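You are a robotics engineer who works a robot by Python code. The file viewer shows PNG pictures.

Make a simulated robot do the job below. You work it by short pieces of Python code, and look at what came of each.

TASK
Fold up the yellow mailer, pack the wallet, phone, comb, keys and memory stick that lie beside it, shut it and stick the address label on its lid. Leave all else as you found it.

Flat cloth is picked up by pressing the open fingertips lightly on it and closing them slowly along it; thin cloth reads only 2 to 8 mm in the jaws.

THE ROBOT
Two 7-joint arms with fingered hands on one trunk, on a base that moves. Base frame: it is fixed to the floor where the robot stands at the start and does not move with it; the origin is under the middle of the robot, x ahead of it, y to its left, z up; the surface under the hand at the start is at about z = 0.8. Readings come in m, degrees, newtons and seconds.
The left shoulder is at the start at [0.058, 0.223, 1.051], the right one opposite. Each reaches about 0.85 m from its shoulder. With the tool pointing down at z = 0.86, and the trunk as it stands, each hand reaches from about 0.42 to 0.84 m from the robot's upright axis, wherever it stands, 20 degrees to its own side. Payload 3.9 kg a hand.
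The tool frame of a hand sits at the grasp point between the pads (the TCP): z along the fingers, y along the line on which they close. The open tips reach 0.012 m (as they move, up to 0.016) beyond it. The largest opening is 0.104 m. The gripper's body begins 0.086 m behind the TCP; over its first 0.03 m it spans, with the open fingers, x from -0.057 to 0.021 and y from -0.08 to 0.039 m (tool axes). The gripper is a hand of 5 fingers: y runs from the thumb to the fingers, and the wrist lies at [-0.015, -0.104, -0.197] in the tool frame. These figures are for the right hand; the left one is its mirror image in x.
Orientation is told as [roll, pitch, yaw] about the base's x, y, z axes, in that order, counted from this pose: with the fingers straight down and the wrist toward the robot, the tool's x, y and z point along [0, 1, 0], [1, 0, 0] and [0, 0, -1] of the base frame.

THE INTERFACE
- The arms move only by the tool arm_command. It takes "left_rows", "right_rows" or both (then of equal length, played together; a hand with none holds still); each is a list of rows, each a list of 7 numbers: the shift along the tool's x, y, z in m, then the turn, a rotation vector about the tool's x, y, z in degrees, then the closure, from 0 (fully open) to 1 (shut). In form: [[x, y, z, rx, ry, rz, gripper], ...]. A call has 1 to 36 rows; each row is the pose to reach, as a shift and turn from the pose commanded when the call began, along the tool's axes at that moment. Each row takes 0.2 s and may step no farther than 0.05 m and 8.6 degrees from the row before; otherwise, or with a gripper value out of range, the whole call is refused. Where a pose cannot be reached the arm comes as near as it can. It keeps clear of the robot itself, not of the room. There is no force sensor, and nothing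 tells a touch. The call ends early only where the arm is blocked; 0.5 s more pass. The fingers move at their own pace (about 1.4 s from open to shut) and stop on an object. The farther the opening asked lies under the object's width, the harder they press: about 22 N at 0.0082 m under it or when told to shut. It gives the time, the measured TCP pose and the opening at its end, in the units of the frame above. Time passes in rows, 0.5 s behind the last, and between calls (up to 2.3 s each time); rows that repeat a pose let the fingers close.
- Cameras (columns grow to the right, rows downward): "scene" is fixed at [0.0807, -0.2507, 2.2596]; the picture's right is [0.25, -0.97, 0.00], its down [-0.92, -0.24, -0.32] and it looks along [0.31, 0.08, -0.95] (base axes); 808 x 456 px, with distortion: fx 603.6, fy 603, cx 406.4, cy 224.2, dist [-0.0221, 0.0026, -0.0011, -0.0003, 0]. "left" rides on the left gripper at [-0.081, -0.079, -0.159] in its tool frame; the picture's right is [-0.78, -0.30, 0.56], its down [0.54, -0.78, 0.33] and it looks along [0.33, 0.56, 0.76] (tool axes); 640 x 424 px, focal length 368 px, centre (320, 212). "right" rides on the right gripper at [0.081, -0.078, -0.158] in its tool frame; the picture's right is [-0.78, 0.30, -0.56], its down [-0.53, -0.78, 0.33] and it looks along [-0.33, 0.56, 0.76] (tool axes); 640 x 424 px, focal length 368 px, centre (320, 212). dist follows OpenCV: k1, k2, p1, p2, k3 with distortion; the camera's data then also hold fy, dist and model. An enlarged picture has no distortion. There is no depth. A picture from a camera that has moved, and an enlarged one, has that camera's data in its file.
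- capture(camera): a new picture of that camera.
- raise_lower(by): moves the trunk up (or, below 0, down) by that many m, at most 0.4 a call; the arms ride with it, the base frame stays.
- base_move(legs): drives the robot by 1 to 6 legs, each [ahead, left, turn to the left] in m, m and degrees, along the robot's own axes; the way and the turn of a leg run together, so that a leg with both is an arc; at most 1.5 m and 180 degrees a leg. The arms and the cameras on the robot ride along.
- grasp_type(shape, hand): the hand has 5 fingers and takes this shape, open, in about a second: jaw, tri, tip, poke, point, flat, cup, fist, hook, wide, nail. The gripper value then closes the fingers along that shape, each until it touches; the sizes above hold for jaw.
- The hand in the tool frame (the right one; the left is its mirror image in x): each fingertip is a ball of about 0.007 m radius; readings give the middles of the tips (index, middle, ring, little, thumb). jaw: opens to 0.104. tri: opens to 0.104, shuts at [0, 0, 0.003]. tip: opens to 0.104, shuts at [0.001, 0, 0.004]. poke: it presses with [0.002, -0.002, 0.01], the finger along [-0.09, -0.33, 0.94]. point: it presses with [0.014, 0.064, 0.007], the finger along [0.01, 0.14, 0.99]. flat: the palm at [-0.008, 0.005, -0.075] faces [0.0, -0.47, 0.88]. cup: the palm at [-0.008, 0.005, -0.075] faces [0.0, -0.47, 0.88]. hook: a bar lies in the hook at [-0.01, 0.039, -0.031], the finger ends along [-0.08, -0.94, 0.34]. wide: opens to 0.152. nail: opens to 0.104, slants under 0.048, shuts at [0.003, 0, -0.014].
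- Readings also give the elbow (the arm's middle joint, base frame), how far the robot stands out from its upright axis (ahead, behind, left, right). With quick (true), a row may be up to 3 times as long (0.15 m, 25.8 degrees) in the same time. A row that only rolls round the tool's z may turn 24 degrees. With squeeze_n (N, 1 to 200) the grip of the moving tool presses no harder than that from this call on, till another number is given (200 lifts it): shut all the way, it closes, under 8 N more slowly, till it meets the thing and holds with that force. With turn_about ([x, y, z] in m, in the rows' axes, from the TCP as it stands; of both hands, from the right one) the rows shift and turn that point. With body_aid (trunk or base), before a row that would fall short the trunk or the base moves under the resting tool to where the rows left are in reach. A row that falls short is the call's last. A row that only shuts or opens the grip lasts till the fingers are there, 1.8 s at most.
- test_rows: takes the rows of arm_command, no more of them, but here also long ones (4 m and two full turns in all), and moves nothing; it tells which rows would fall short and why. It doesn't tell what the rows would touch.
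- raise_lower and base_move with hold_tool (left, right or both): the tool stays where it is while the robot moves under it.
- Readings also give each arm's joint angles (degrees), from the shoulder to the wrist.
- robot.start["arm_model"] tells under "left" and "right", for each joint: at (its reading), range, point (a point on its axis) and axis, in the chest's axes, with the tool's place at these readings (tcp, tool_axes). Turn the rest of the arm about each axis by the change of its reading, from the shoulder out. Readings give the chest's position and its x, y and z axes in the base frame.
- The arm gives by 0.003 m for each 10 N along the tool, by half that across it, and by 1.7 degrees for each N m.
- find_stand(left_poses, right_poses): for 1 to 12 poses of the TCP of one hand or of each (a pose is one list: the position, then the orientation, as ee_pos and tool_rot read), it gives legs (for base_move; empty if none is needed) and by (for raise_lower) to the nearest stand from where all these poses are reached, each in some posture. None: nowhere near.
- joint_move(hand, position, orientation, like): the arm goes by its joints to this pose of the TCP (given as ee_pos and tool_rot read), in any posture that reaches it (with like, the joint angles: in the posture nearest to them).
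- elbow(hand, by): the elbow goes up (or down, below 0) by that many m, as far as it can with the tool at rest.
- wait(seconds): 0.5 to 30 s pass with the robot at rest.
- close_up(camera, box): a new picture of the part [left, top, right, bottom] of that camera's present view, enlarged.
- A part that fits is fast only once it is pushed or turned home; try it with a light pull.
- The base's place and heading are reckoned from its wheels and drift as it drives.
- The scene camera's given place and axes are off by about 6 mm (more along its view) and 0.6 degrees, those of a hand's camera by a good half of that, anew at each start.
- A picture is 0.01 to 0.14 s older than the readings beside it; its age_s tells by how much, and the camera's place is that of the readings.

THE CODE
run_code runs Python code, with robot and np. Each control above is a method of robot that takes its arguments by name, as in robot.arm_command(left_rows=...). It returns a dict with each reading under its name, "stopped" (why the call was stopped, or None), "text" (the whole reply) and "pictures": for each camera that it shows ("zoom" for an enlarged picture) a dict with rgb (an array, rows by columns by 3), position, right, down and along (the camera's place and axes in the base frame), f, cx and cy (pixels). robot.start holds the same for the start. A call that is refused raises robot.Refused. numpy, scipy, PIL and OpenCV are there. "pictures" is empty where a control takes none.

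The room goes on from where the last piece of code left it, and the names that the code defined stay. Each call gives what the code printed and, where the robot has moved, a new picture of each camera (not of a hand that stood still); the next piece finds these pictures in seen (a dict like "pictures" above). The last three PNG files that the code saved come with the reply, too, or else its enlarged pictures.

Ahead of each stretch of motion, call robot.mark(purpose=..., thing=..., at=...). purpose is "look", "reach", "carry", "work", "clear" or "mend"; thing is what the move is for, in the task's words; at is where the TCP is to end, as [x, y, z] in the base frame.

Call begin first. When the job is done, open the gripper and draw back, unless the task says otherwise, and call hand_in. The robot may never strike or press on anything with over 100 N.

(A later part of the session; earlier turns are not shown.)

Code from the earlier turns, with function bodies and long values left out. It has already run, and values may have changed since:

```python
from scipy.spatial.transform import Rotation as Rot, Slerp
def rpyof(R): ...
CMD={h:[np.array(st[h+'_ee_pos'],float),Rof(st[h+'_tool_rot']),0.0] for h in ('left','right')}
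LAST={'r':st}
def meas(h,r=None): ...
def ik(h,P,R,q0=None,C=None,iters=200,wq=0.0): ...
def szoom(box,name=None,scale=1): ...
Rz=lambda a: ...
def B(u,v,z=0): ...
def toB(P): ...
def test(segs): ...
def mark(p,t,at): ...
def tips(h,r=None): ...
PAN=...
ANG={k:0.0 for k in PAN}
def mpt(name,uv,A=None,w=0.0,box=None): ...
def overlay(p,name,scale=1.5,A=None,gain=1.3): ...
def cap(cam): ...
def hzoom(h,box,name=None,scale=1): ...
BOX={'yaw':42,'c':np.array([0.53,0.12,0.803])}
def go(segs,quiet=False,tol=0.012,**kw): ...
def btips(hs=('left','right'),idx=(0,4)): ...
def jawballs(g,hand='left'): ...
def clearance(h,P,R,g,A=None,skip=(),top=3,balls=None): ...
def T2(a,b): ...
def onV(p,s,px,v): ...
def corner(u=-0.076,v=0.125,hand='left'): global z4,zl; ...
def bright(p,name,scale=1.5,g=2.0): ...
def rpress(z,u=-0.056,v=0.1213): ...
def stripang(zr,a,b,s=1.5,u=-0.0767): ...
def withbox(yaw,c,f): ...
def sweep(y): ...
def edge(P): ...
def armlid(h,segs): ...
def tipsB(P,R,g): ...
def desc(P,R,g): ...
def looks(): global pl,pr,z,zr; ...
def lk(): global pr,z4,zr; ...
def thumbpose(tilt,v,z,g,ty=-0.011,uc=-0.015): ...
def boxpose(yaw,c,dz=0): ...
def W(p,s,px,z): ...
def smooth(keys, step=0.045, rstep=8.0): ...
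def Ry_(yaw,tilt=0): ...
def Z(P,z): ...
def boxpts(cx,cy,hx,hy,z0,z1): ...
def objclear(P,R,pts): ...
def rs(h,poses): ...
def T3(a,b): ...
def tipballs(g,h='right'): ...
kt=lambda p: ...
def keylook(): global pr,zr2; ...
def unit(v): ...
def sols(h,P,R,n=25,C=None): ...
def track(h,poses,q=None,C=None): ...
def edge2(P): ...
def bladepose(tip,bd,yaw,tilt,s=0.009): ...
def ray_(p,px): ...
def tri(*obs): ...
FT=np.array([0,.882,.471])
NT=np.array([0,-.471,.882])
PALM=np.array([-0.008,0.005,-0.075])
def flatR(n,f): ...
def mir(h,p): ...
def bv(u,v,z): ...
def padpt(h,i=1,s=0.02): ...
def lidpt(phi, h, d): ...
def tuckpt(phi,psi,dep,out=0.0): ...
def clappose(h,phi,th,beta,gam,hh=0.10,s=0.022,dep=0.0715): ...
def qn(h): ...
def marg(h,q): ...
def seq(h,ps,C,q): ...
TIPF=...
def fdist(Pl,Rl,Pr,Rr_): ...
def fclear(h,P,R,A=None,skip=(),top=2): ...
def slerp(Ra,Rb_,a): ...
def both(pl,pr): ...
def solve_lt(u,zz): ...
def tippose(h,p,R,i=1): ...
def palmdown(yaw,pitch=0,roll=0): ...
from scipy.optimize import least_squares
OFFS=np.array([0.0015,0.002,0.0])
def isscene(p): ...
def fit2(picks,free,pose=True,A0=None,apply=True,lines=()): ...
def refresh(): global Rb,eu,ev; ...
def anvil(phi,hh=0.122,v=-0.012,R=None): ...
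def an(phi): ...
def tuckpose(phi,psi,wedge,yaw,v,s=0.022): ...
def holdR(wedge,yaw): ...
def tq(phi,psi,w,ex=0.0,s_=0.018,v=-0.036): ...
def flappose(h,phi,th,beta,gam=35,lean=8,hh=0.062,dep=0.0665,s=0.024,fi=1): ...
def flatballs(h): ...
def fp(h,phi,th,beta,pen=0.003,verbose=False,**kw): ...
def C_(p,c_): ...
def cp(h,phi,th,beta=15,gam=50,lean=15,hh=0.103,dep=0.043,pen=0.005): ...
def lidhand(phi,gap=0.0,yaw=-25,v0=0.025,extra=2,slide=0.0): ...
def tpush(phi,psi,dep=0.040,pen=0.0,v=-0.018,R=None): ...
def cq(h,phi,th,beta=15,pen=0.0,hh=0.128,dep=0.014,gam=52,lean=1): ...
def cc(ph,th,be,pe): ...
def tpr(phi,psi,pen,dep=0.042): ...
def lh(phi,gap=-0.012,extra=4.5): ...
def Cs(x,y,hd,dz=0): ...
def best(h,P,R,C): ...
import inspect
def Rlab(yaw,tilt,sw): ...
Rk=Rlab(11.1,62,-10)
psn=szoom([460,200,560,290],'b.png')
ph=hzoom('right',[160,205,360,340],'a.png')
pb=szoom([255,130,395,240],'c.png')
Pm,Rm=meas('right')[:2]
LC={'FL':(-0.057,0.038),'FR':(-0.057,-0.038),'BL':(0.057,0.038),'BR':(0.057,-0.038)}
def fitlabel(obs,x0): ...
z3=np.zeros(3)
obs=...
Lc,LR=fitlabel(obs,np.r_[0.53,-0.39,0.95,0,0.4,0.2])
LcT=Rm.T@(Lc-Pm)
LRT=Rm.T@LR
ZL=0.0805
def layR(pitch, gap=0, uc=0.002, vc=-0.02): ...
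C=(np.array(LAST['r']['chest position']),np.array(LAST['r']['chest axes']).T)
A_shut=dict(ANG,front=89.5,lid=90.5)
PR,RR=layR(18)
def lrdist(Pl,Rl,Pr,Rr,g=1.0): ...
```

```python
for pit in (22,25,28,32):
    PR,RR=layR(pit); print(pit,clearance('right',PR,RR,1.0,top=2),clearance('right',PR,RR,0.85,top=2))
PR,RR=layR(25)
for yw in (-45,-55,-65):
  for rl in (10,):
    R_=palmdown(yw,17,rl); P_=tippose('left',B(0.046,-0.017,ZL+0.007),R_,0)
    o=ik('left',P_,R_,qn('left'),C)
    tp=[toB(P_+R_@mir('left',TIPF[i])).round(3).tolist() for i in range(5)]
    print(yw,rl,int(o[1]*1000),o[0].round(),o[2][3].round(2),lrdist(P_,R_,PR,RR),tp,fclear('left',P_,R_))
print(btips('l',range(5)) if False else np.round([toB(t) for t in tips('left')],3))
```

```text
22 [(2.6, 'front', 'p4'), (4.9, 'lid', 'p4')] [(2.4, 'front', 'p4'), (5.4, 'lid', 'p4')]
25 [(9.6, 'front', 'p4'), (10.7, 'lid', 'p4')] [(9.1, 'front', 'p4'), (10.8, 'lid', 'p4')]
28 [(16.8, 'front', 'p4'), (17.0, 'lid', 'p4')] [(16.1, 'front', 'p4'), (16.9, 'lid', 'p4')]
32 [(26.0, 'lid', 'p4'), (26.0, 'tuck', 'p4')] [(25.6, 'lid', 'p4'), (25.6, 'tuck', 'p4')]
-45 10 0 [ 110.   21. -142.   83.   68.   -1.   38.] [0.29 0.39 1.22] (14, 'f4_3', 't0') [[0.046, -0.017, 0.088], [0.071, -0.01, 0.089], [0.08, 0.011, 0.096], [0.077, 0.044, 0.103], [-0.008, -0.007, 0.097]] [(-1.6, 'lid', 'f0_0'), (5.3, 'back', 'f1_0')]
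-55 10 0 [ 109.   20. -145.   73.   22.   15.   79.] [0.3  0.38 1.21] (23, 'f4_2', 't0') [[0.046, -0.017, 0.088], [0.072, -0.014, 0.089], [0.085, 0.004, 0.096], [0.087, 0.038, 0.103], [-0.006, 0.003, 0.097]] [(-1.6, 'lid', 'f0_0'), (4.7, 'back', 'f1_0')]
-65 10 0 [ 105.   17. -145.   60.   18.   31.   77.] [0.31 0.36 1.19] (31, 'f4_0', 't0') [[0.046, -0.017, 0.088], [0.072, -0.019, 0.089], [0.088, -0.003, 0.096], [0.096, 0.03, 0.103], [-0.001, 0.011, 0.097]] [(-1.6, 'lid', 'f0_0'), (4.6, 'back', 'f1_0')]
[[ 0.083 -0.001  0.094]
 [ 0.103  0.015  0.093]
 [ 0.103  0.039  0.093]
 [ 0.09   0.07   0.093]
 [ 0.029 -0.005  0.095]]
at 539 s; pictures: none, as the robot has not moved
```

```python
PH,RH=layR(24,0.014)
eR=np.array([0.002,-0.003,0.001])
RT=palmdown(-58,17,10); PT=tippose('left',B(0.046,-0.017,ZL+0.007),RT,0)
PW=PT+bv(0.0,0.055,0.03)
psr=smooth([(CMD['right'][0],Rk,1),(np.array([0.52,-0.2,0.985]),slerp(Rk,RH,0.45),1),(PH-eR+bv(-0.005,-0.06,0.03),RH,1),(PH-eR,RH,1)],step=0.035)
Pl,Rl,_=CMD['left']
psl=smooth([(Pl,Rl,0),(0.6*Pl+0.4*PW+np.array([0,0,0.012]),slerp(Rl,RT,0.35),0),(PW,RT,0)],step=0.02,rstep=4.5)
print(len(psl),len(psr),[fclear('left',p[0],p[1],top=1)[0][0] for p in psl])
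sg=both(psl,psr); print([lrdist(s['l'][0],s['l'][1],s['r'][0],s['r'][1])[0] for s in sg])
test(sg)
```

```text
9 15 [13.2, 21.9, 27.3, 29.7, 31.4, 32.4, 32.3, 31.0, 28.4]
[417, 399, 381, 363, 345, 327, 304, 277, 248, 216, 185, 153, 122, 90, 59]
15 rows: every row is in reach
left fingertips at the last pose, as now bent (base frame): [[0.64, 0.142, 0.923], [0.666, 0.145, 0.922], [0.679, 0.164, 0.929], [0.684, 0.195, 0.941], [0.592, 0.164, 0.932]]
right fingertips at the last pose, as now bent (base frame): [[0.569, 0.093, 0.944], [0.568, 0.075, 0.945], [0.499, 0.065, 0.96], [0.494, 0.054, 0.963], [0.564, 0.082, 0.934]]
at 539 s; pictures: scene
```

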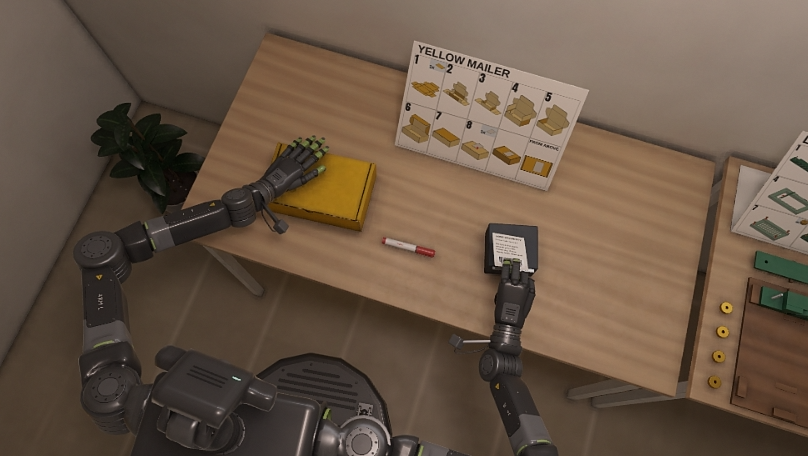

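```python
mark('carry','address label',PH)
go(sg,squeeze_n=8)
print(LAST['r']['right_fingertips'],LAST['r']['right_elbow'])
pb=szoom([275,135,385,225],'c.png')
ph=hzoom('right',[140,185,380,344],'a.png')
pl=cap('left')
```

```text
left [0.61  0.228 0.881] [9.9, -10.4, -60.7] gap 0.0 err mm [-2.3  0.1 -0.9] deg [0.3 0.  0. ] q [113.6, 25.2, -147.7, 72.1, 16.8, 24.8, 79.6]
right [0.564 0.084 0.939] [-26.4, -69.0, 21.6] gap 0.0022 err mm [ 1.9 -2.   1.7] deg [ 0.1 -0.1  0.4] q [69.7, 11.5, -104.6, 93.2, -42.0, -98.9, 95.1]
[[0.0089, 0.0066, 0.0044], [-0.0087, 0.0045, 0.003], [-0.0245, -0.0036, -0.0651], [-0.0375, -0.0055, -0.0708], [-0.0003, -0.005, 0.0023]] [0.34, -0.2137, 1.0024]
at 543 s; pictures: scene, right, left, c.png, a.png
```

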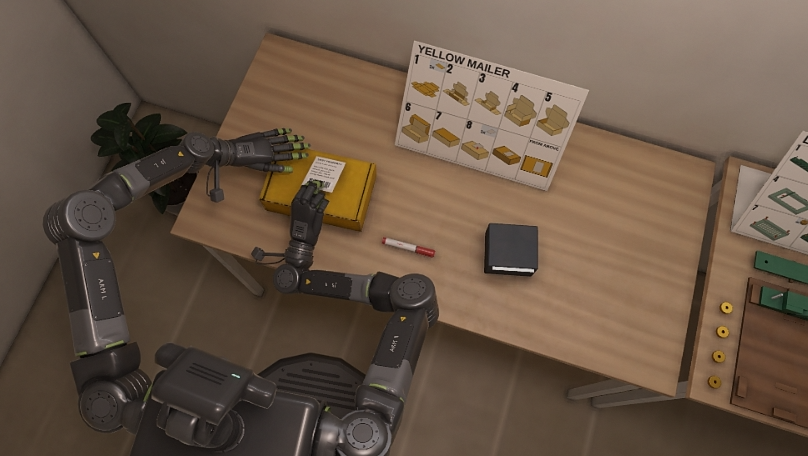

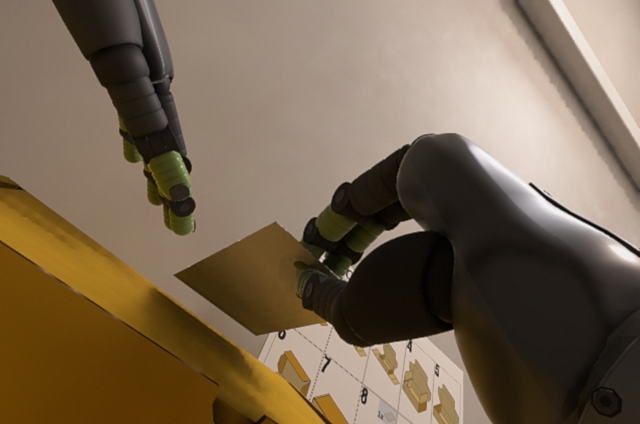

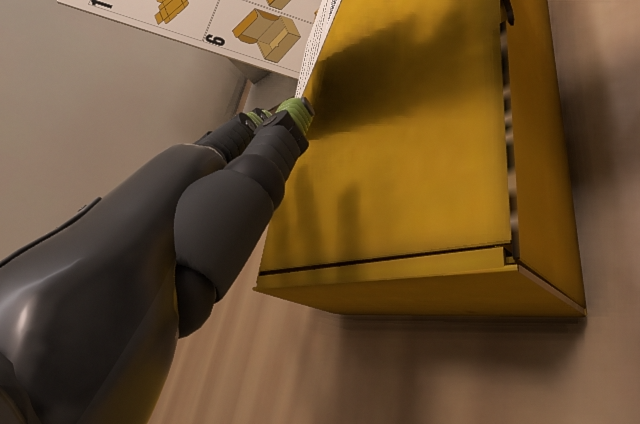

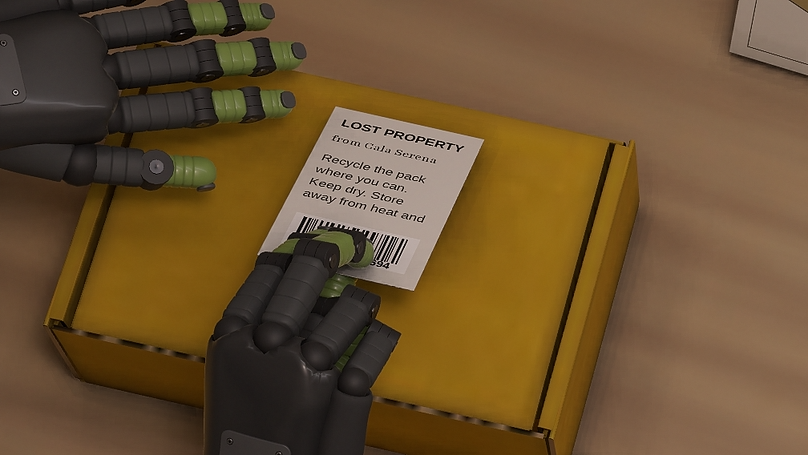

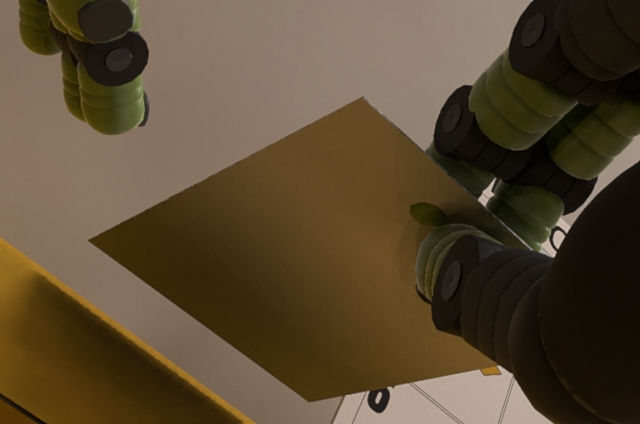

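```python
obs=[(ph,(363,96),'FL',z3),(ph,(88,240),'BL',z3),(ph,(308,402),'BR',z3),(pb,(336,106),'BL',OFFS),(pb,(484,139.5),'BR',OFFS),(pb,(414,291),'FR',OFFS)]
Lc,LR=fitlabel(obs,np.r_[0.6,0.08,0.92,0,0.4,0.0])
print(toB(Lc).round(4),Rot.from_matrix(LR).as_euler('ZYX',degrees=True))
for k in LC: print(k,toB(Lc+LR@np.r_[LC[k],0]).round(4))
for a,b,k in (((88,240),(336,106),'BL'),((308,402),(484,139.5),'BR')):
    X,res=tri((ph,a,z3),(pb,b,OFFS)); print(k,toB(X).round(4),np.round(res,4))
for nm,px in (('lidBR',(608,143)),('lidFR',(531,431)),('lidFL',(73,329))):
    o,d=ray_(pb,px); o=o+OFFS; X=o+d*(0.883-o[2])/d[2]; print(nm,X.round(4),toB(X).round(4))
pz=hzoom('left',[440,200,600,330],'a.png'); bright(pz,'a.png',1.5,1.5)
pr=cap('right'); overlay(pr,'b.png',1.5)
```

```text
res [0.7 0.7 1.1 0.8 0.9 0.5]
[ 0.011 -0.02   0.117] [ 0.859 25.529 -0.471]
FL [-0.04   0.019  0.141]
FR [-0.042 -0.057  0.142]
BL [0.063 0.017 0.092]
BR [ 0.061 -0.059  0.093]
BL [0.063 0.018 0.092] [0.001 0.001]
BR [ 0.062 -0.059  0.093] [0.001 0.001]
lidBR [ 0.682 -0.011  0.883] [ 0.08  -0.116  0.08 ]
lidFR [ 0.526 -0.018  0.883] [-0.076 -0.117  0.08 ]
lidFL [0.518 0.212 0.883] [-0.076  0.113  0.08 ]
at 543 s; pictures: a.png, b.png
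```

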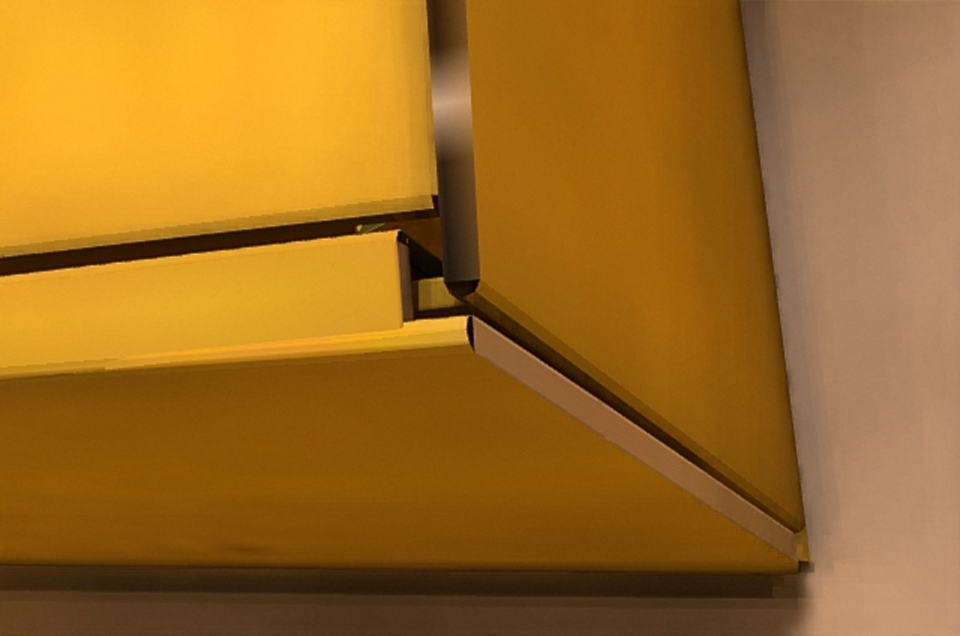

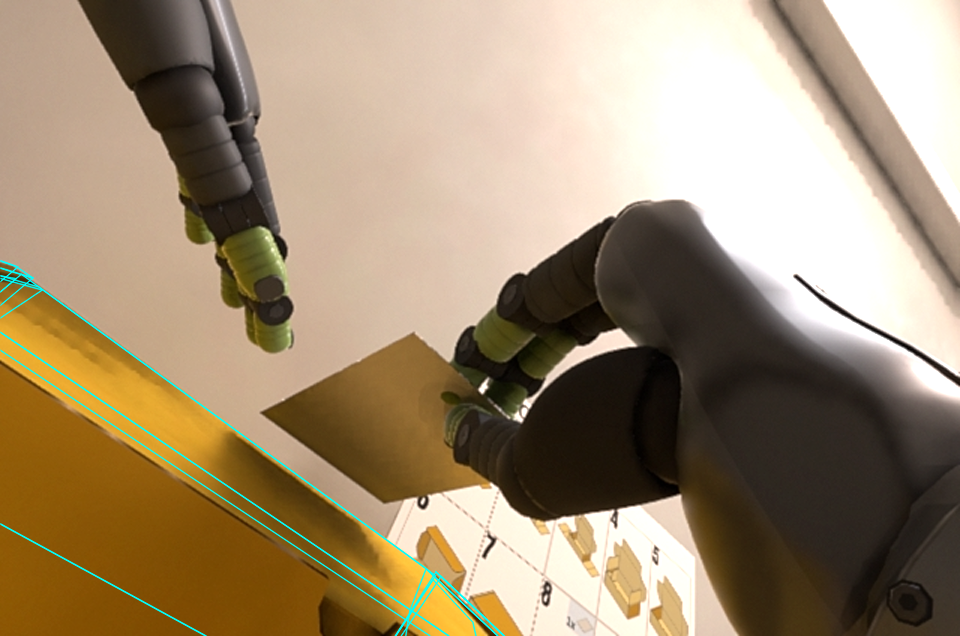

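```python
Pr_,Rr_1,_=CMD['right']
Rd=Rz(1.0)@Rr_1
Pd=Pr_+bv(-0.003,-0.001,-0.016)
RT=palmdown(-72,17,10); PT=tippose('left',B(0.046,-0.002,ZL+0.004),RT,0)+np.array([0.002,0,0.001])
print([toB(PT+RT@mir('left',TIPF[i])).round(3).tolist() for i in range(5)])
Pl,Rl,_=CMD['left']
psl=smooth([(Pl,Rl,0),(PT+bv(0,0.008,0.024),RT,0),(PT+bv(0,0,0.010),RT,0)],step=0.012,rstep=3)+[(PT+bv(0,0,0.005),RT,0),(PT,RT,0)]
psr=[(Pr_+(Pd-Pr_)*a,slerp(Rr_1,Rd,min(1,a*1.5)),1) for a in (0.3,0.6,0.85,1)]
sg=both(psl,psr); print([lrdist(s['l'][0],s['l'][1],s['r'][0],s['r'][1])[0] for s in sg])
print([toB(p[0]+p[1]@mir('left',TIPF[4])).round(3).tolist() for p in psl])
test(sg)
```

```text
[[0.048, -0.002, 0.086], [0.073, -0.007, 0.087], [0.091, 0.007, 0.094], [0.104, 0.038, 0.101], [0.004, 0.032, 0.095]]
[57, 55, 54, 52, 48, 45, 43, 45, 47]
[[-0.0, 0.056, 0.126], [0.003, 0.052, 0.125], [0.005, 0.048, 0.124], [0.006, 0.045, 0.122], [0.005, 0.041, 0.12], [0.004, 0.037, 0.115], [0.004, 0.032, 0.105], [0.004, 0.032, 0.1], [0.004, 0.032, 0.095]]
9 rows: every row is in reach
left fingertips at the last pose, as now bent (base frame): [[0.644, 0.102, 0.89], [0.669, 0.099, 0.89], [0.687, 0.114, 0.897], [0.699, 0.143, 0.908], [0.602, 0.135, 0.9]]
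right fingertips at the last pose, as now bent (base frame): [[0.567, 0.09, 0.927], [0.565, 0.074, 0.928], [0.497, 0.063, 0.944], [0.49, 0.052, 0.947], [0.561, 0.081, 0.918]]
at 543 s; pictures: scene
```

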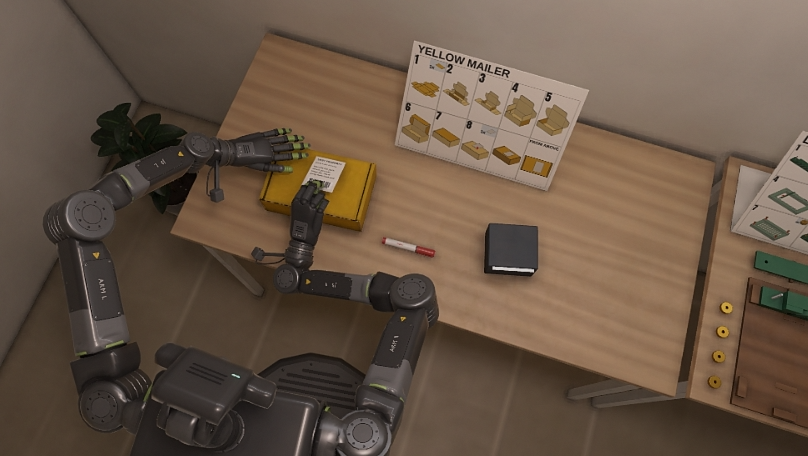

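```python
PT=PT-np.array([0,0,0.002]); psl[-1]=(PT,RT,0)
mark('carry','address label',Pd)
go(both(psl,psr),squeeze_n=8)
print(np.round([toB(t) for t in tips('left')],3),np.round([toB(t) for t in tips('right')],3))
pb=szoom([275,135,385,225],'c.png')
ph=hzoom('right',[100,165,380,350],'a.png')
```

```text
left [0.636 0.194 0.849] [9.5, -10.8, -74.6] gap 0.0 err mm [-0.9  2.1  1.5] deg [-0.2  0.2  0.1] q [97.5, 20.4, -130.1, 48.9, -3.6, 43.3, 82.6]
right [0.562 0.083 0.923] [-26.6, -69.0, 22.6] gap 0.0022 err mm [ 3.  -1.9  1.9] deg [-0.  -0.1  0.2] q [66.0, 12.3, -102.7, 92.2, -45.9, -96.3, 95.0]
[[ 0.048 -0.002  0.089]
 [ 0.073 -0.005  0.087]
 [ 0.09   0.011  0.094]
 [ 0.103  0.039  0.103]
 [ 0.007  0.034  0.096]] [[-0.033 -0.009  0.124]
 [-0.033 -0.026  0.125]
 [-0.101 -0.034  0.142]
 [-0.108 -0.047  0.144]
 [-0.038 -0.019  0.114]]
at 546 s; pictures: scene, right, left, c.png, a.png
```

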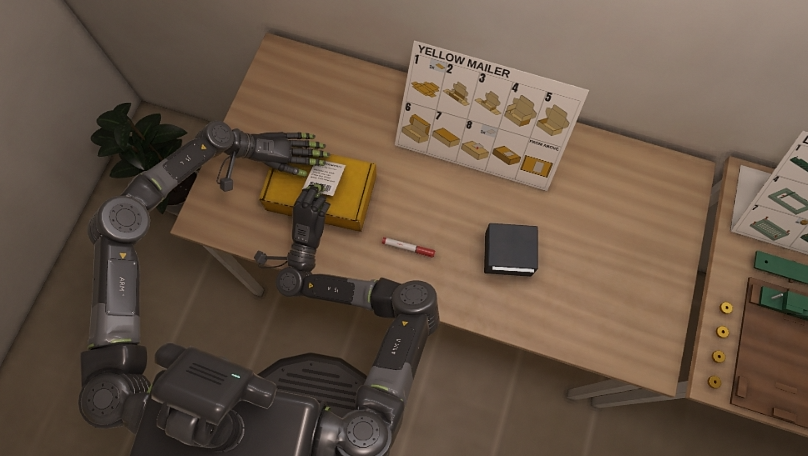

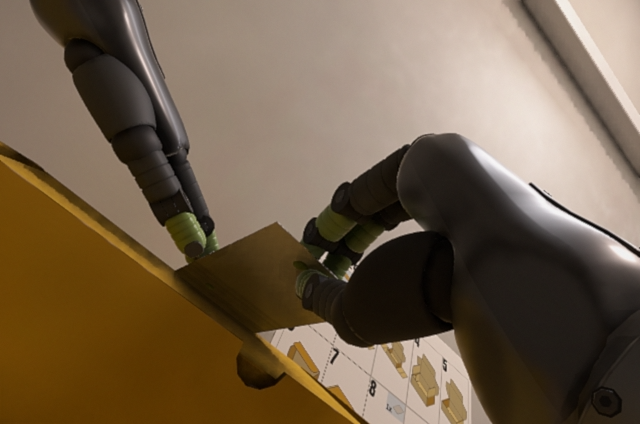

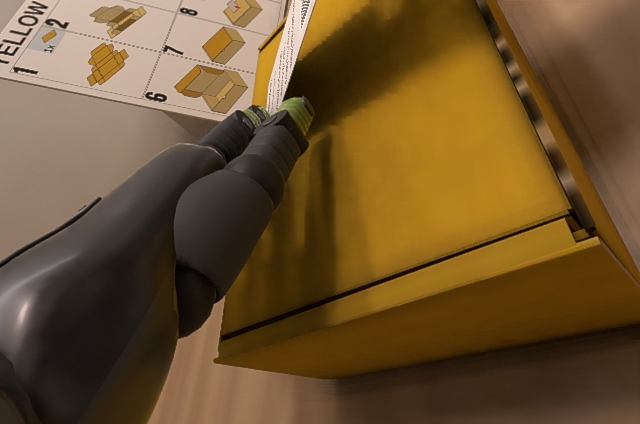

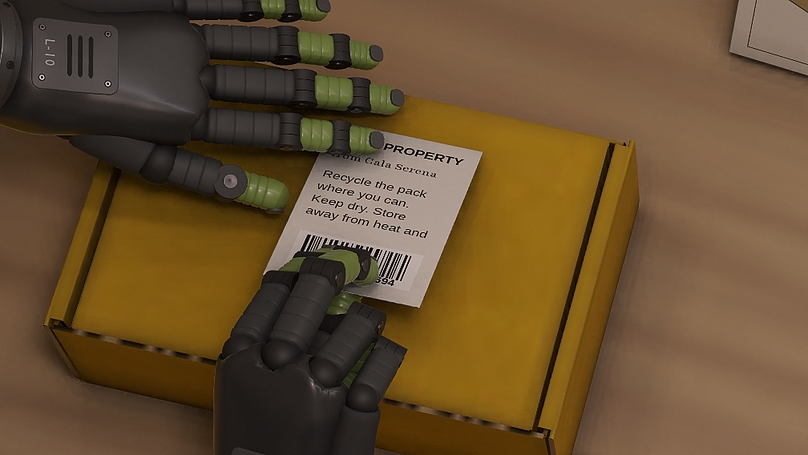

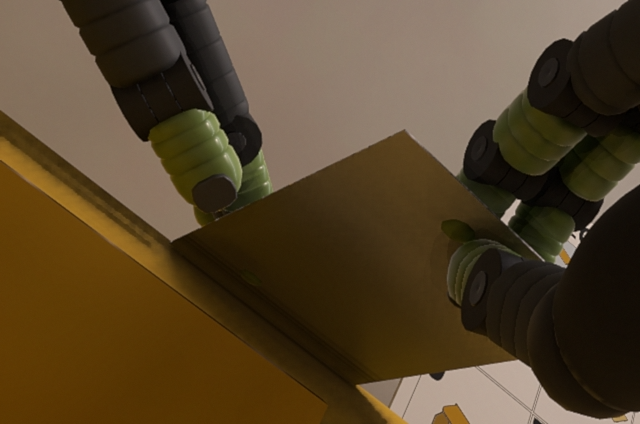

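```python
Po=Pd+bv(-0.030,0,-0.003)
print(clearance('right',Pd+eR,Rd,0.82,top=2),clearance('right',Po+eR,Rd,0.82,top=2))
mark('clear','address label',Po)
PT2=PT-np.array([0,0,0.002])
psr=[(Pd,Rd,0.82),(Pd,Rd,0.82)]+[(Pd+(Po-Pd)*a,Rd,0.82) for a in (0.12,0.3,0.5,0.75,1)]
psl=[(PT,RT,0),(PT2,RT,0)]
go(both(psl,psr),squeeze_n=200)
print(np.round([toB(t) for t in tips('left')],3),np.round([toB(t) for t in tips('right')],3))
pb=szoom([275,135,385,225],'c.png')
ph=hzoom('right',[100,165,380,350],'a.png')
```

```text
[(6.3, 'front', 'p4'), (6.9, 'lid', 'd4')] [(9.3, 'lid', 't4'), (9.5, 'tuck', 't4')]
left [0.636 0.193 0.848] [9.5, -11.2, -74.7] gap 0.0 err mm [-1.7  0.9  2. ] deg [-0.5  0.1 -0. ] q [96.1, 21.1, -127.0, 48.7, -7.0, 43.5, 83.9]
right [0.531 0.081 0.92 ] [-26.6, -69.0, 22.6] gap 0.0209 err mm [ 1.8 -2.1  1.6] deg [-0.  -0.1  0.2] q [61.6, 13.1, -100.7, 96.6, -50.6, -98.4, 90.7]
[[ 0.046  0.     0.083]
 [ 0.072 -0.006  0.086]
 [ 0.089  0.01   0.093]
 [ 0.102  0.038  0.102]
 [ 0.006  0.034  0.095]] [[-0.058 -0.009  0.129]
 [-0.06  -0.025  0.132]
 [-0.125 -0.037  0.131]
 [-0.131 -0.047  0.135]
 [-0.071 -0.021  0.1  ]]
at 548 s; pictures: scene, right, c.png, a.png
```

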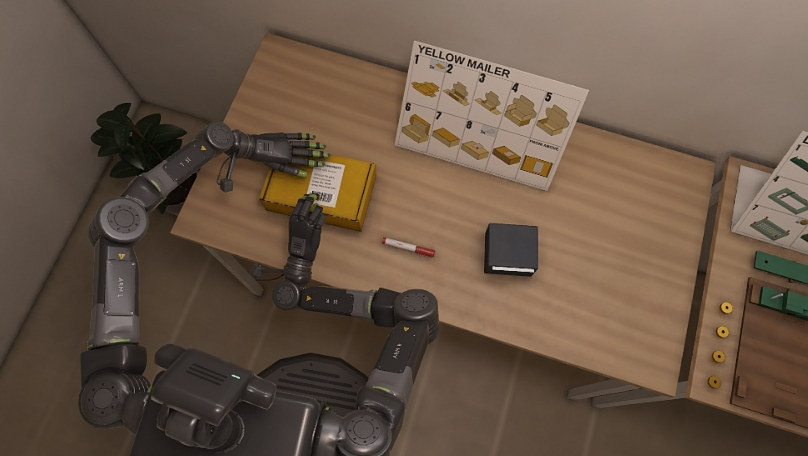

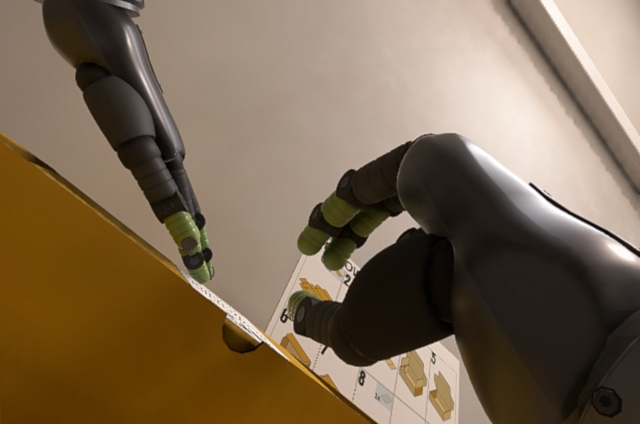

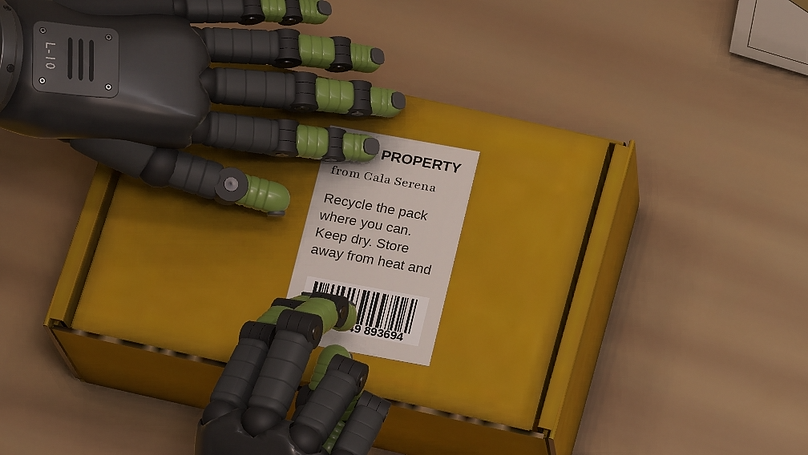

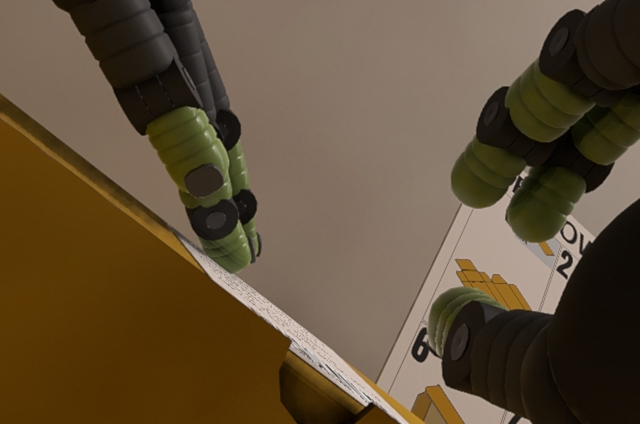

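```python
def sB(p,px,z=0.882):
    o,d=ray_(p,px); o=o+OFFS; return toB(o+d*(z-o[2])/d[2])
BRl,FRl=sB(pb,(480,151)),sB(pb,(428.5,367)); L1,L2=sB(pb,(320,158)),sB(pb,(288,292))
d=BRl-FRl; ang=np.degrees(np.arctan2(d[1],d[0])); n=np.array([-d[1],d[0],0])/np.linalg.norm(d)
print(BRl,FRl,np.linalg.norm(d),ang,(BRl+FRl)/2+0.038*n, np.degrees(np.arctan2(*(L1-L2)[[1,0]])))
a,b=sB(pb,(608,143)),sB(pb,(531,431)); print(a,b,np.degrees(np.arctan2(*(a-b)[[1,0]])))
print(LAST['r']['left_fingertips'])
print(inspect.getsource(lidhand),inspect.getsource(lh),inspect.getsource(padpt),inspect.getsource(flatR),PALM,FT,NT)
```

```text
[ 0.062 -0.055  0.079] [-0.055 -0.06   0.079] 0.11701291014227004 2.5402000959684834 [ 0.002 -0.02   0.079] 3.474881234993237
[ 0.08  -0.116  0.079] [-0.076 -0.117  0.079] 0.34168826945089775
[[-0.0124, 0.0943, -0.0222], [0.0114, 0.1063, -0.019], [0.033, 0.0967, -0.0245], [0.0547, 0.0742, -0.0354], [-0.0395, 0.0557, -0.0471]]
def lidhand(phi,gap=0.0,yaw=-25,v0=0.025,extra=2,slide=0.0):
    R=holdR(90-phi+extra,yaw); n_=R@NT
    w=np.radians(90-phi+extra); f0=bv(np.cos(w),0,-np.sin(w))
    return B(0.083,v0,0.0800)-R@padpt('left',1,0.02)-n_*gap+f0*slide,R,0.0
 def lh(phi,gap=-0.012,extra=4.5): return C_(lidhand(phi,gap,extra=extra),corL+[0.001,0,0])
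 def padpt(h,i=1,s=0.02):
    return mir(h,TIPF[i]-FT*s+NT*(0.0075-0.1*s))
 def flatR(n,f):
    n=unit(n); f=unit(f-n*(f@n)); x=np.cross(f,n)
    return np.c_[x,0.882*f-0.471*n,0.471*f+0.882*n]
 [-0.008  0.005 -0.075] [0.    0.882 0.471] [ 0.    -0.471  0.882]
at 548 s; pictures: none, as the robot has not moved
```

```python
def patpose(u,v,gap,yaw=-20,extra=4.0):
    R=holdR(extra,yaw); return (B(u,v,0.079)-R@padpt('left',1,0.02)+np.array([0.002,-0.001,gap]),R,0.0)
p1=patpose(0.036,-0.038,0.0)
print([toB(p1[0]+p1[1]@mir('left',TIPF[i])).round(3).tolist() for i in range(5)], toB(p1[0]+p1[1]@mir('left',PALM)).round(3), 'cam',toB(p1[0]+p1[1]@np.array([-0.081,-0.079,-0.159])).round(3))
Pr_,Rr_1,_=CMD['right']; Pend=np.array([0.47,-0.17,0.99]); Rend=Ry_(5,55)
psr=smooth([(Pr_,Rr_1,0.82),(Pr_+bv(-0.02,-0.03,0.02),Rr_1,0.7),(Pend,Rend,0.0)],step=0.035)
Pl,Rl,_=CMD['left']
psl=smooth([(Pl,Rl,0),(Pl+np.array([0,0,0.015]),Rl,0),(0.5*(Pl+p1[0])+np.array([0,0,0.028]),slerp(Rl,p1[1],0.5),0),patpose(0.036,-0.038,0.012)],step=0.03,rstep=6)
psl=[psl[0]]*0+psl+[patpose(0.036,-0.038,g) for g in (0.004,-0.002,-0.006,-0.009,-0.009,-0.009)]
sg=both(psl,psr)
print([fclear('left',p[0],p[1],top=1)[0][0] for p in psl]); print([lrdist(s['l'][0],s['l'][1],s['r'][0],s['r'][1],s['r'][2])[0] for s in sg]); print([clearance('right',p[0],p[1],p[2],top=1)[0][0] for p in psr])
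test(sg)
```

```text
[[0.038, -0.063, 0.084], [0.057, -0.046, 0.083], [0.056, -0.022, 0.084], [0.038, 0.007, 0.081], [-0.016, -0.077, 0.088]] [-0.052 -0.009  0.093] cam [-0.187 -0.054  0.137]
[9.6, 13.7, 17.1, 20.2, 22.8, 24.4, 22.9, 19.0, 13.2, 3.9, -4.1, -10.1, -10.0, -11.2, -11.2, -11.2]
[96, 118, 135, 150, 167, 181, 190, 202, 181, 161, 164, 166, 167, 169, 169, 169]
[24.5, 36.9, 49.9, 61.5, 80.8, 106.6, 136.0, 168.1]
16 rows: every row is in reach
left fingertips at the last pose, as now bent (base frame): [[0.636, 0.041, 0.876], [0.655, 0.059, 0.877], [0.652, 0.083, 0.878], [0.635, 0.112, 0.879], [0.585, 0.028, 0.883]]
right fingertips at the last pose, as now bent (base frame): [[0.484, -0.164, 1.002], [0.484, -0.181, 1.003], [0.425, -0.202, 1.016], [0.42, -0.213, 1.02], [0.465, -0.173, 0.976]]
at 548 s; pictures: scene
```

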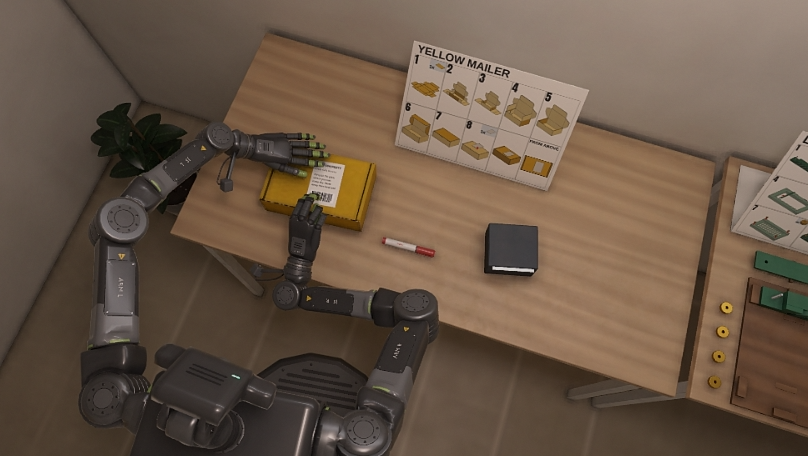

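```python
U1,V1=0.032,-0.030
p1=patpose(U1,V1,0.0)
psl=smooth([(Pl,Rl,0),(Pl+np.array([0,0,0.015]),Rl,0),(0.5*(Pl+p1[0])+np.array([0,0,0.028]),slerp(Rl,p1[1],0.5),0),patpose(U1,V1,0.016)],step=0.03,rstep=6)
psl=psl+[patpose(U1,V1,g) for g in (0.008,0.002,-0.004,-0.008,-0.008,-0.008)]
mark('work','address label',p1[0])
go(both(psl,psr),tol=0.025)
print(np.round([toB(t) for t in tips('left')],3))
pb=szoom([255,130,395,240],'c.png')
```

```text
left [0.562 0.079 0.822] [-0.8, -25.3, -17.5] gap 0.0964 err mm [-2.4 -2.2  4.2] deg [ 0.3 -1.1  0.1] q [94.4, 21.5, -125.0, 98.3, 2.2, -47.0, 113.5]
right [ 0.471 -0.174  0.992] [0.6, -55.2, 4.4] gap 0.0986 err mm [ 0.6 -3.6  2.1] deg [ 0.4 -0.2 -0.1] q [66.0, 73.3, -92.8, 143.1, -34.3, -73.7, 102.2]
[[ 0.031 -0.058  0.082]
 [ 0.049 -0.04   0.082]
 [ 0.048 -0.016  0.081]
 [ 0.03   0.013  0.081]
 [-0.022 -0.068  0.086]]
at 553 s; pictures: scene, right, left, c.png
```

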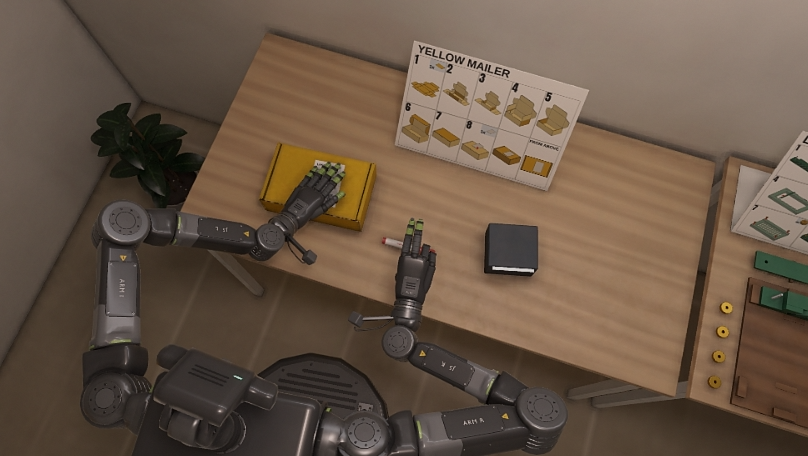

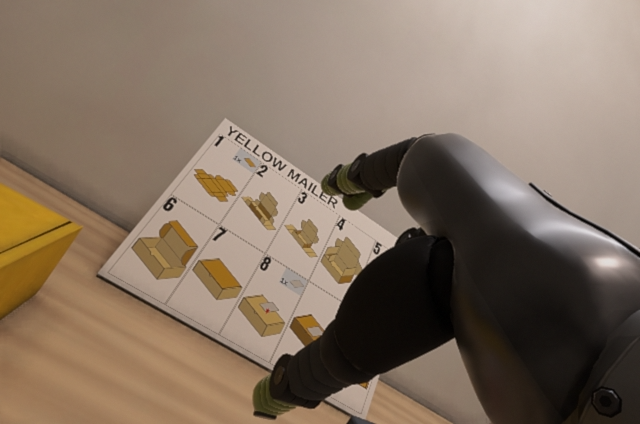

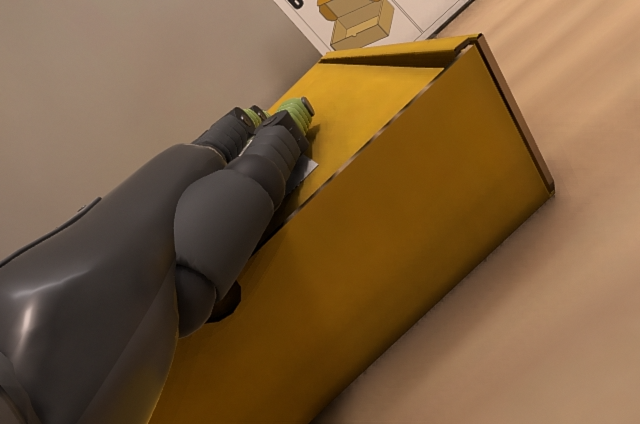

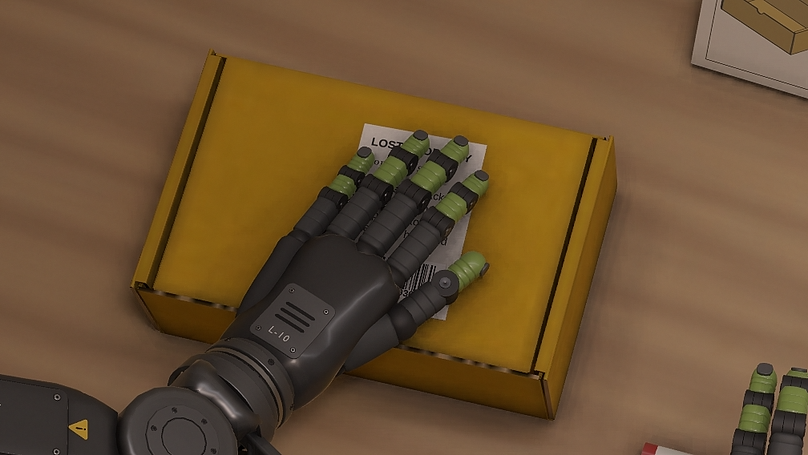

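```python
pz=hzoom('left',[280,10,520,169],'a.png'); bright(pz,'a.png',1.5,1.3)
print(LAST['r']['left_fingertips'])
pl=cap('left'); overlay(pl,'b.png',1.5)
```

```text
[[-0.0117, 0.0961, -0.0249], [0.0114, 0.1065, -0.0198], [0.0334, 0.0978, -0.0235], [0.0547, 0.0736, -0.0354], [-0.0395, 0.0557, -0.0471]]
at 553 s; pictures: a.png, b.png
```

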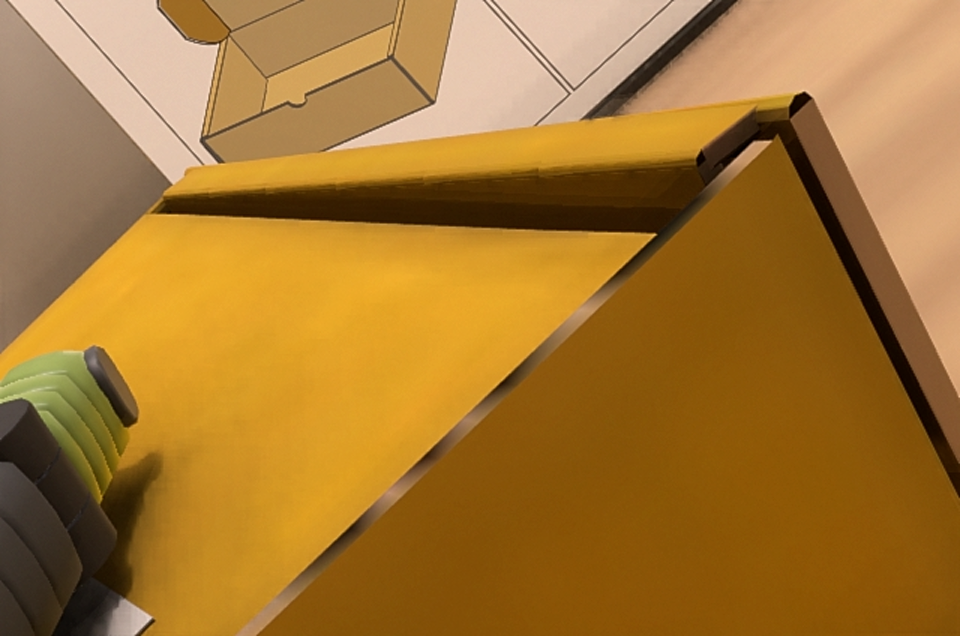

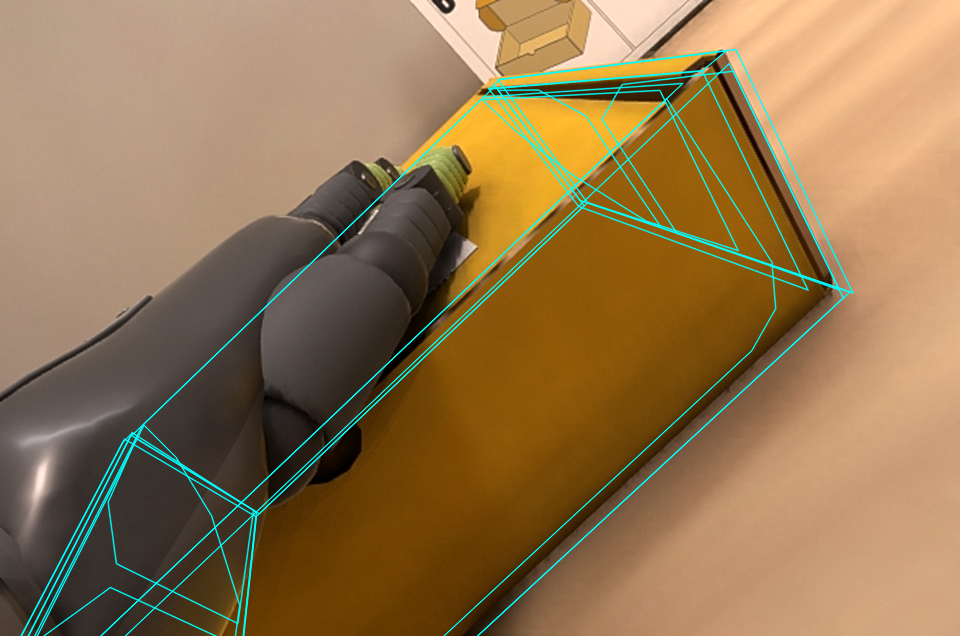

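```python
for k in ('tuck','flL','flR'): print(k,PAN[k])
for lid in (90.5,92,93,94,95):
    A_=dict(ANG,lid=lid,tuck=88)
    print(lid,[ (k,round(min(toB(x)[2] for x in mpt(k,PAN[k][3],A_)),4)) for k in ('lid','tuck','flL','flR')])
for nm,px in (('lid edge',(655/1.5,235/1.5)),('ridge in',(700/1.5,160/1.5)),('lid back',(155/1.5,213/1.5)),('ridge back',(168/1.5,197/1.5))):
    print(nm,onV(pz,1,px,-0.116 if 'lid' in nm else -0.119))
```

```text
tuck ('lid', (0.3155, 0), (0, -1, 0), [(0.3155, 0.111), (0.3685, 0.111), (0.3805, 0.105), (0.3855, 0.093), (0.3855, -0.093), (0.3805, -0.105), (0.3685, -0.111), (0.3155, -0.111)])
flL ('lid', (0, 0.114), (1, 0, 0), [(0.162, 0.114), (0.168, 0.135), (0.19, 0.162), (0.23, 0.1855), (0.2855, 0.185), (0.309, 0.114)])
flR ('lid', (0, -0.114), (-1, 0, 0), [(0.162, -0.114), (0.168, -0.135), (0.19, -0.162), (0.23, -0.1855), (0.2855, -0.185), (0.309, -0.114)])
90.5 [('lid', np.float64(0.0785)), ('tuck', np.float64(0.0099)), ('flL', np.float64(0.0079)), ('flR', np.float64(0.008))]
92 [('lid', np.float64(0.0758)), ('tuck', np.float64(0.0058)), ('flL', np.float64(0.0056)), ('flR', np.float64(0.0057))]
93 [('lid', np.float64(0.073)), ('tuck', np.float64(0.003)), ('flL', np.float64(0.0034)), ('flR', np.float64(0.0036))]
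94 [('lid', np.float64(0.0703)), ('tuck', np.float64(0.0003)), ('flL', np.float64(0.0013)), ('flR', np.float64(0.0014))]
95 [('lid', np.float64(0.0676)), ('tuck', np.float64(-0.0024)), ('flL', np.float64(-0.0009)), ('flR', np.float64(-0.0007))]
lid edge [-0.063 -0.116  0.074]
ridge in [-0.07  -0.119  0.08 ]
lid back [ 0.088 -0.116  0.079]
ridge back [ 0.086 -0.119  0.08 ]
at 553 s; pictures: none, as the robot has not moved
```

```python
RP=holdR(12,-12)
def pat2(u,gap,v=-0.033):
    zc=0.083-(0.046-u)*0.049
    return (tippose('left',B(u,v,zc+gap),RP,1)+np.array([0.002,0,0]),RP,0.0)
for u in (0.008,-0.03):
    p=pat2(u,0); print([toB(p[0]+p[1]@mir('left',TIPF[i])).round(3).tolist() for i in range(5)],fclear('left',p[0],p[1],dict(ANG,lid=93),skip=('lid','tuck')))
Pl,Rl,_=CMD['left']
a=pat2(0.008,0.012)
psl=[(Pl+np.array([0,0,0.012]),Rl,0),(Pl+np.array([0,0,0.012])*0+0.5*(a[0]-Pl)+np.array([0,0,0.012]),slerp(Rl,RP,0.5),0),a]
psl+=[pat2(0.008,g) for g in (0.003,-0.004,-0.008,-0.008)]
psl+=[pat2(0.008,0.004),pat2(0.0,0.012),pat2(-0.022,0.012)]+[pat2(-0.03,g) for g in (0.005,-0.003,-0.008,-0.008)]
test(rs('l',psl))
```

```text
[[-0.006, -0.053, 0.084], [0.01, -0.033, 0.081], [0.005, -0.009, 0.083], [-0.017, 0.016, 0.083], [-0.057, -0.074, 0.095]] [(11.0, 'front', 'f4_3'), (33.7, 'flR', 'f4_0')]
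[[-0.044, -0.053, 0.082], [-0.028, -0.033, 0.079], [-0.033, -0.009, 0.081], [-0.055, 0.016, 0.081], [-0.095, -0.074, 0.093]] [(7.9, 'front', 'f3_3'), (38.1, 'inR', 'f4_0')]
14 rows: every row is in reach
left fingertips at the last pose, as now bent (base frame): [[0.554, 0.048, 0.879], [0.57, 0.069, 0.876], [0.564, 0.092, 0.876], [0.542, 0.118, 0.879], [0.506, 0.028, 0.89]]
at 553 s; pictures: scene
```

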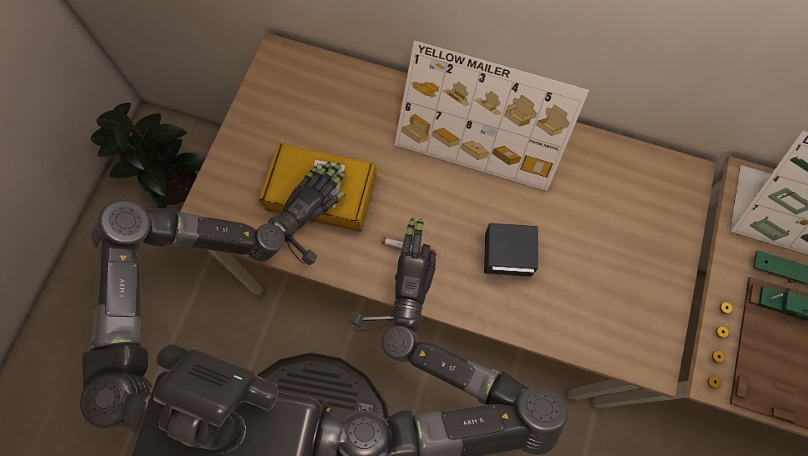

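```python
mark('work','address label',pat2(0.008,0)[0])
go(rs('l',psl[:7]),tol=0.025)
print(np.round([toB(t) for t in tips('left')],3)); print(LAST['r']['left_fingertips'])
pb=szoom([275,135,385,225],'c.png')
```

```text
left [0.511 0.072 0.833] [-2.2, -17.0, -8.8] gap 0.0964 err mm [-1.  -0.4  4.3] deg [ 0.3 -0.7  0.3] q [99.8, 18.3, -125.5, 107.4, 19.7, -58.2, 113.7]
[[-0.006 -0.054  0.082]
 [ 0.009 -0.033  0.082]
 [ 0.004 -0.01   0.083]
 [-0.015  0.016  0.086]
 [-0.057 -0.071  0.093]]
[[-0.0126, 0.0971, -0.0245], [0.011, 0.1076, -0.0225], [0.033, 0.0987, -0.0262], [0.0541, 0.0775, -0.0375], [-0.0395, 0.0557, -0.0471]]
at 555 s; pictures: scene, left, c.png
```

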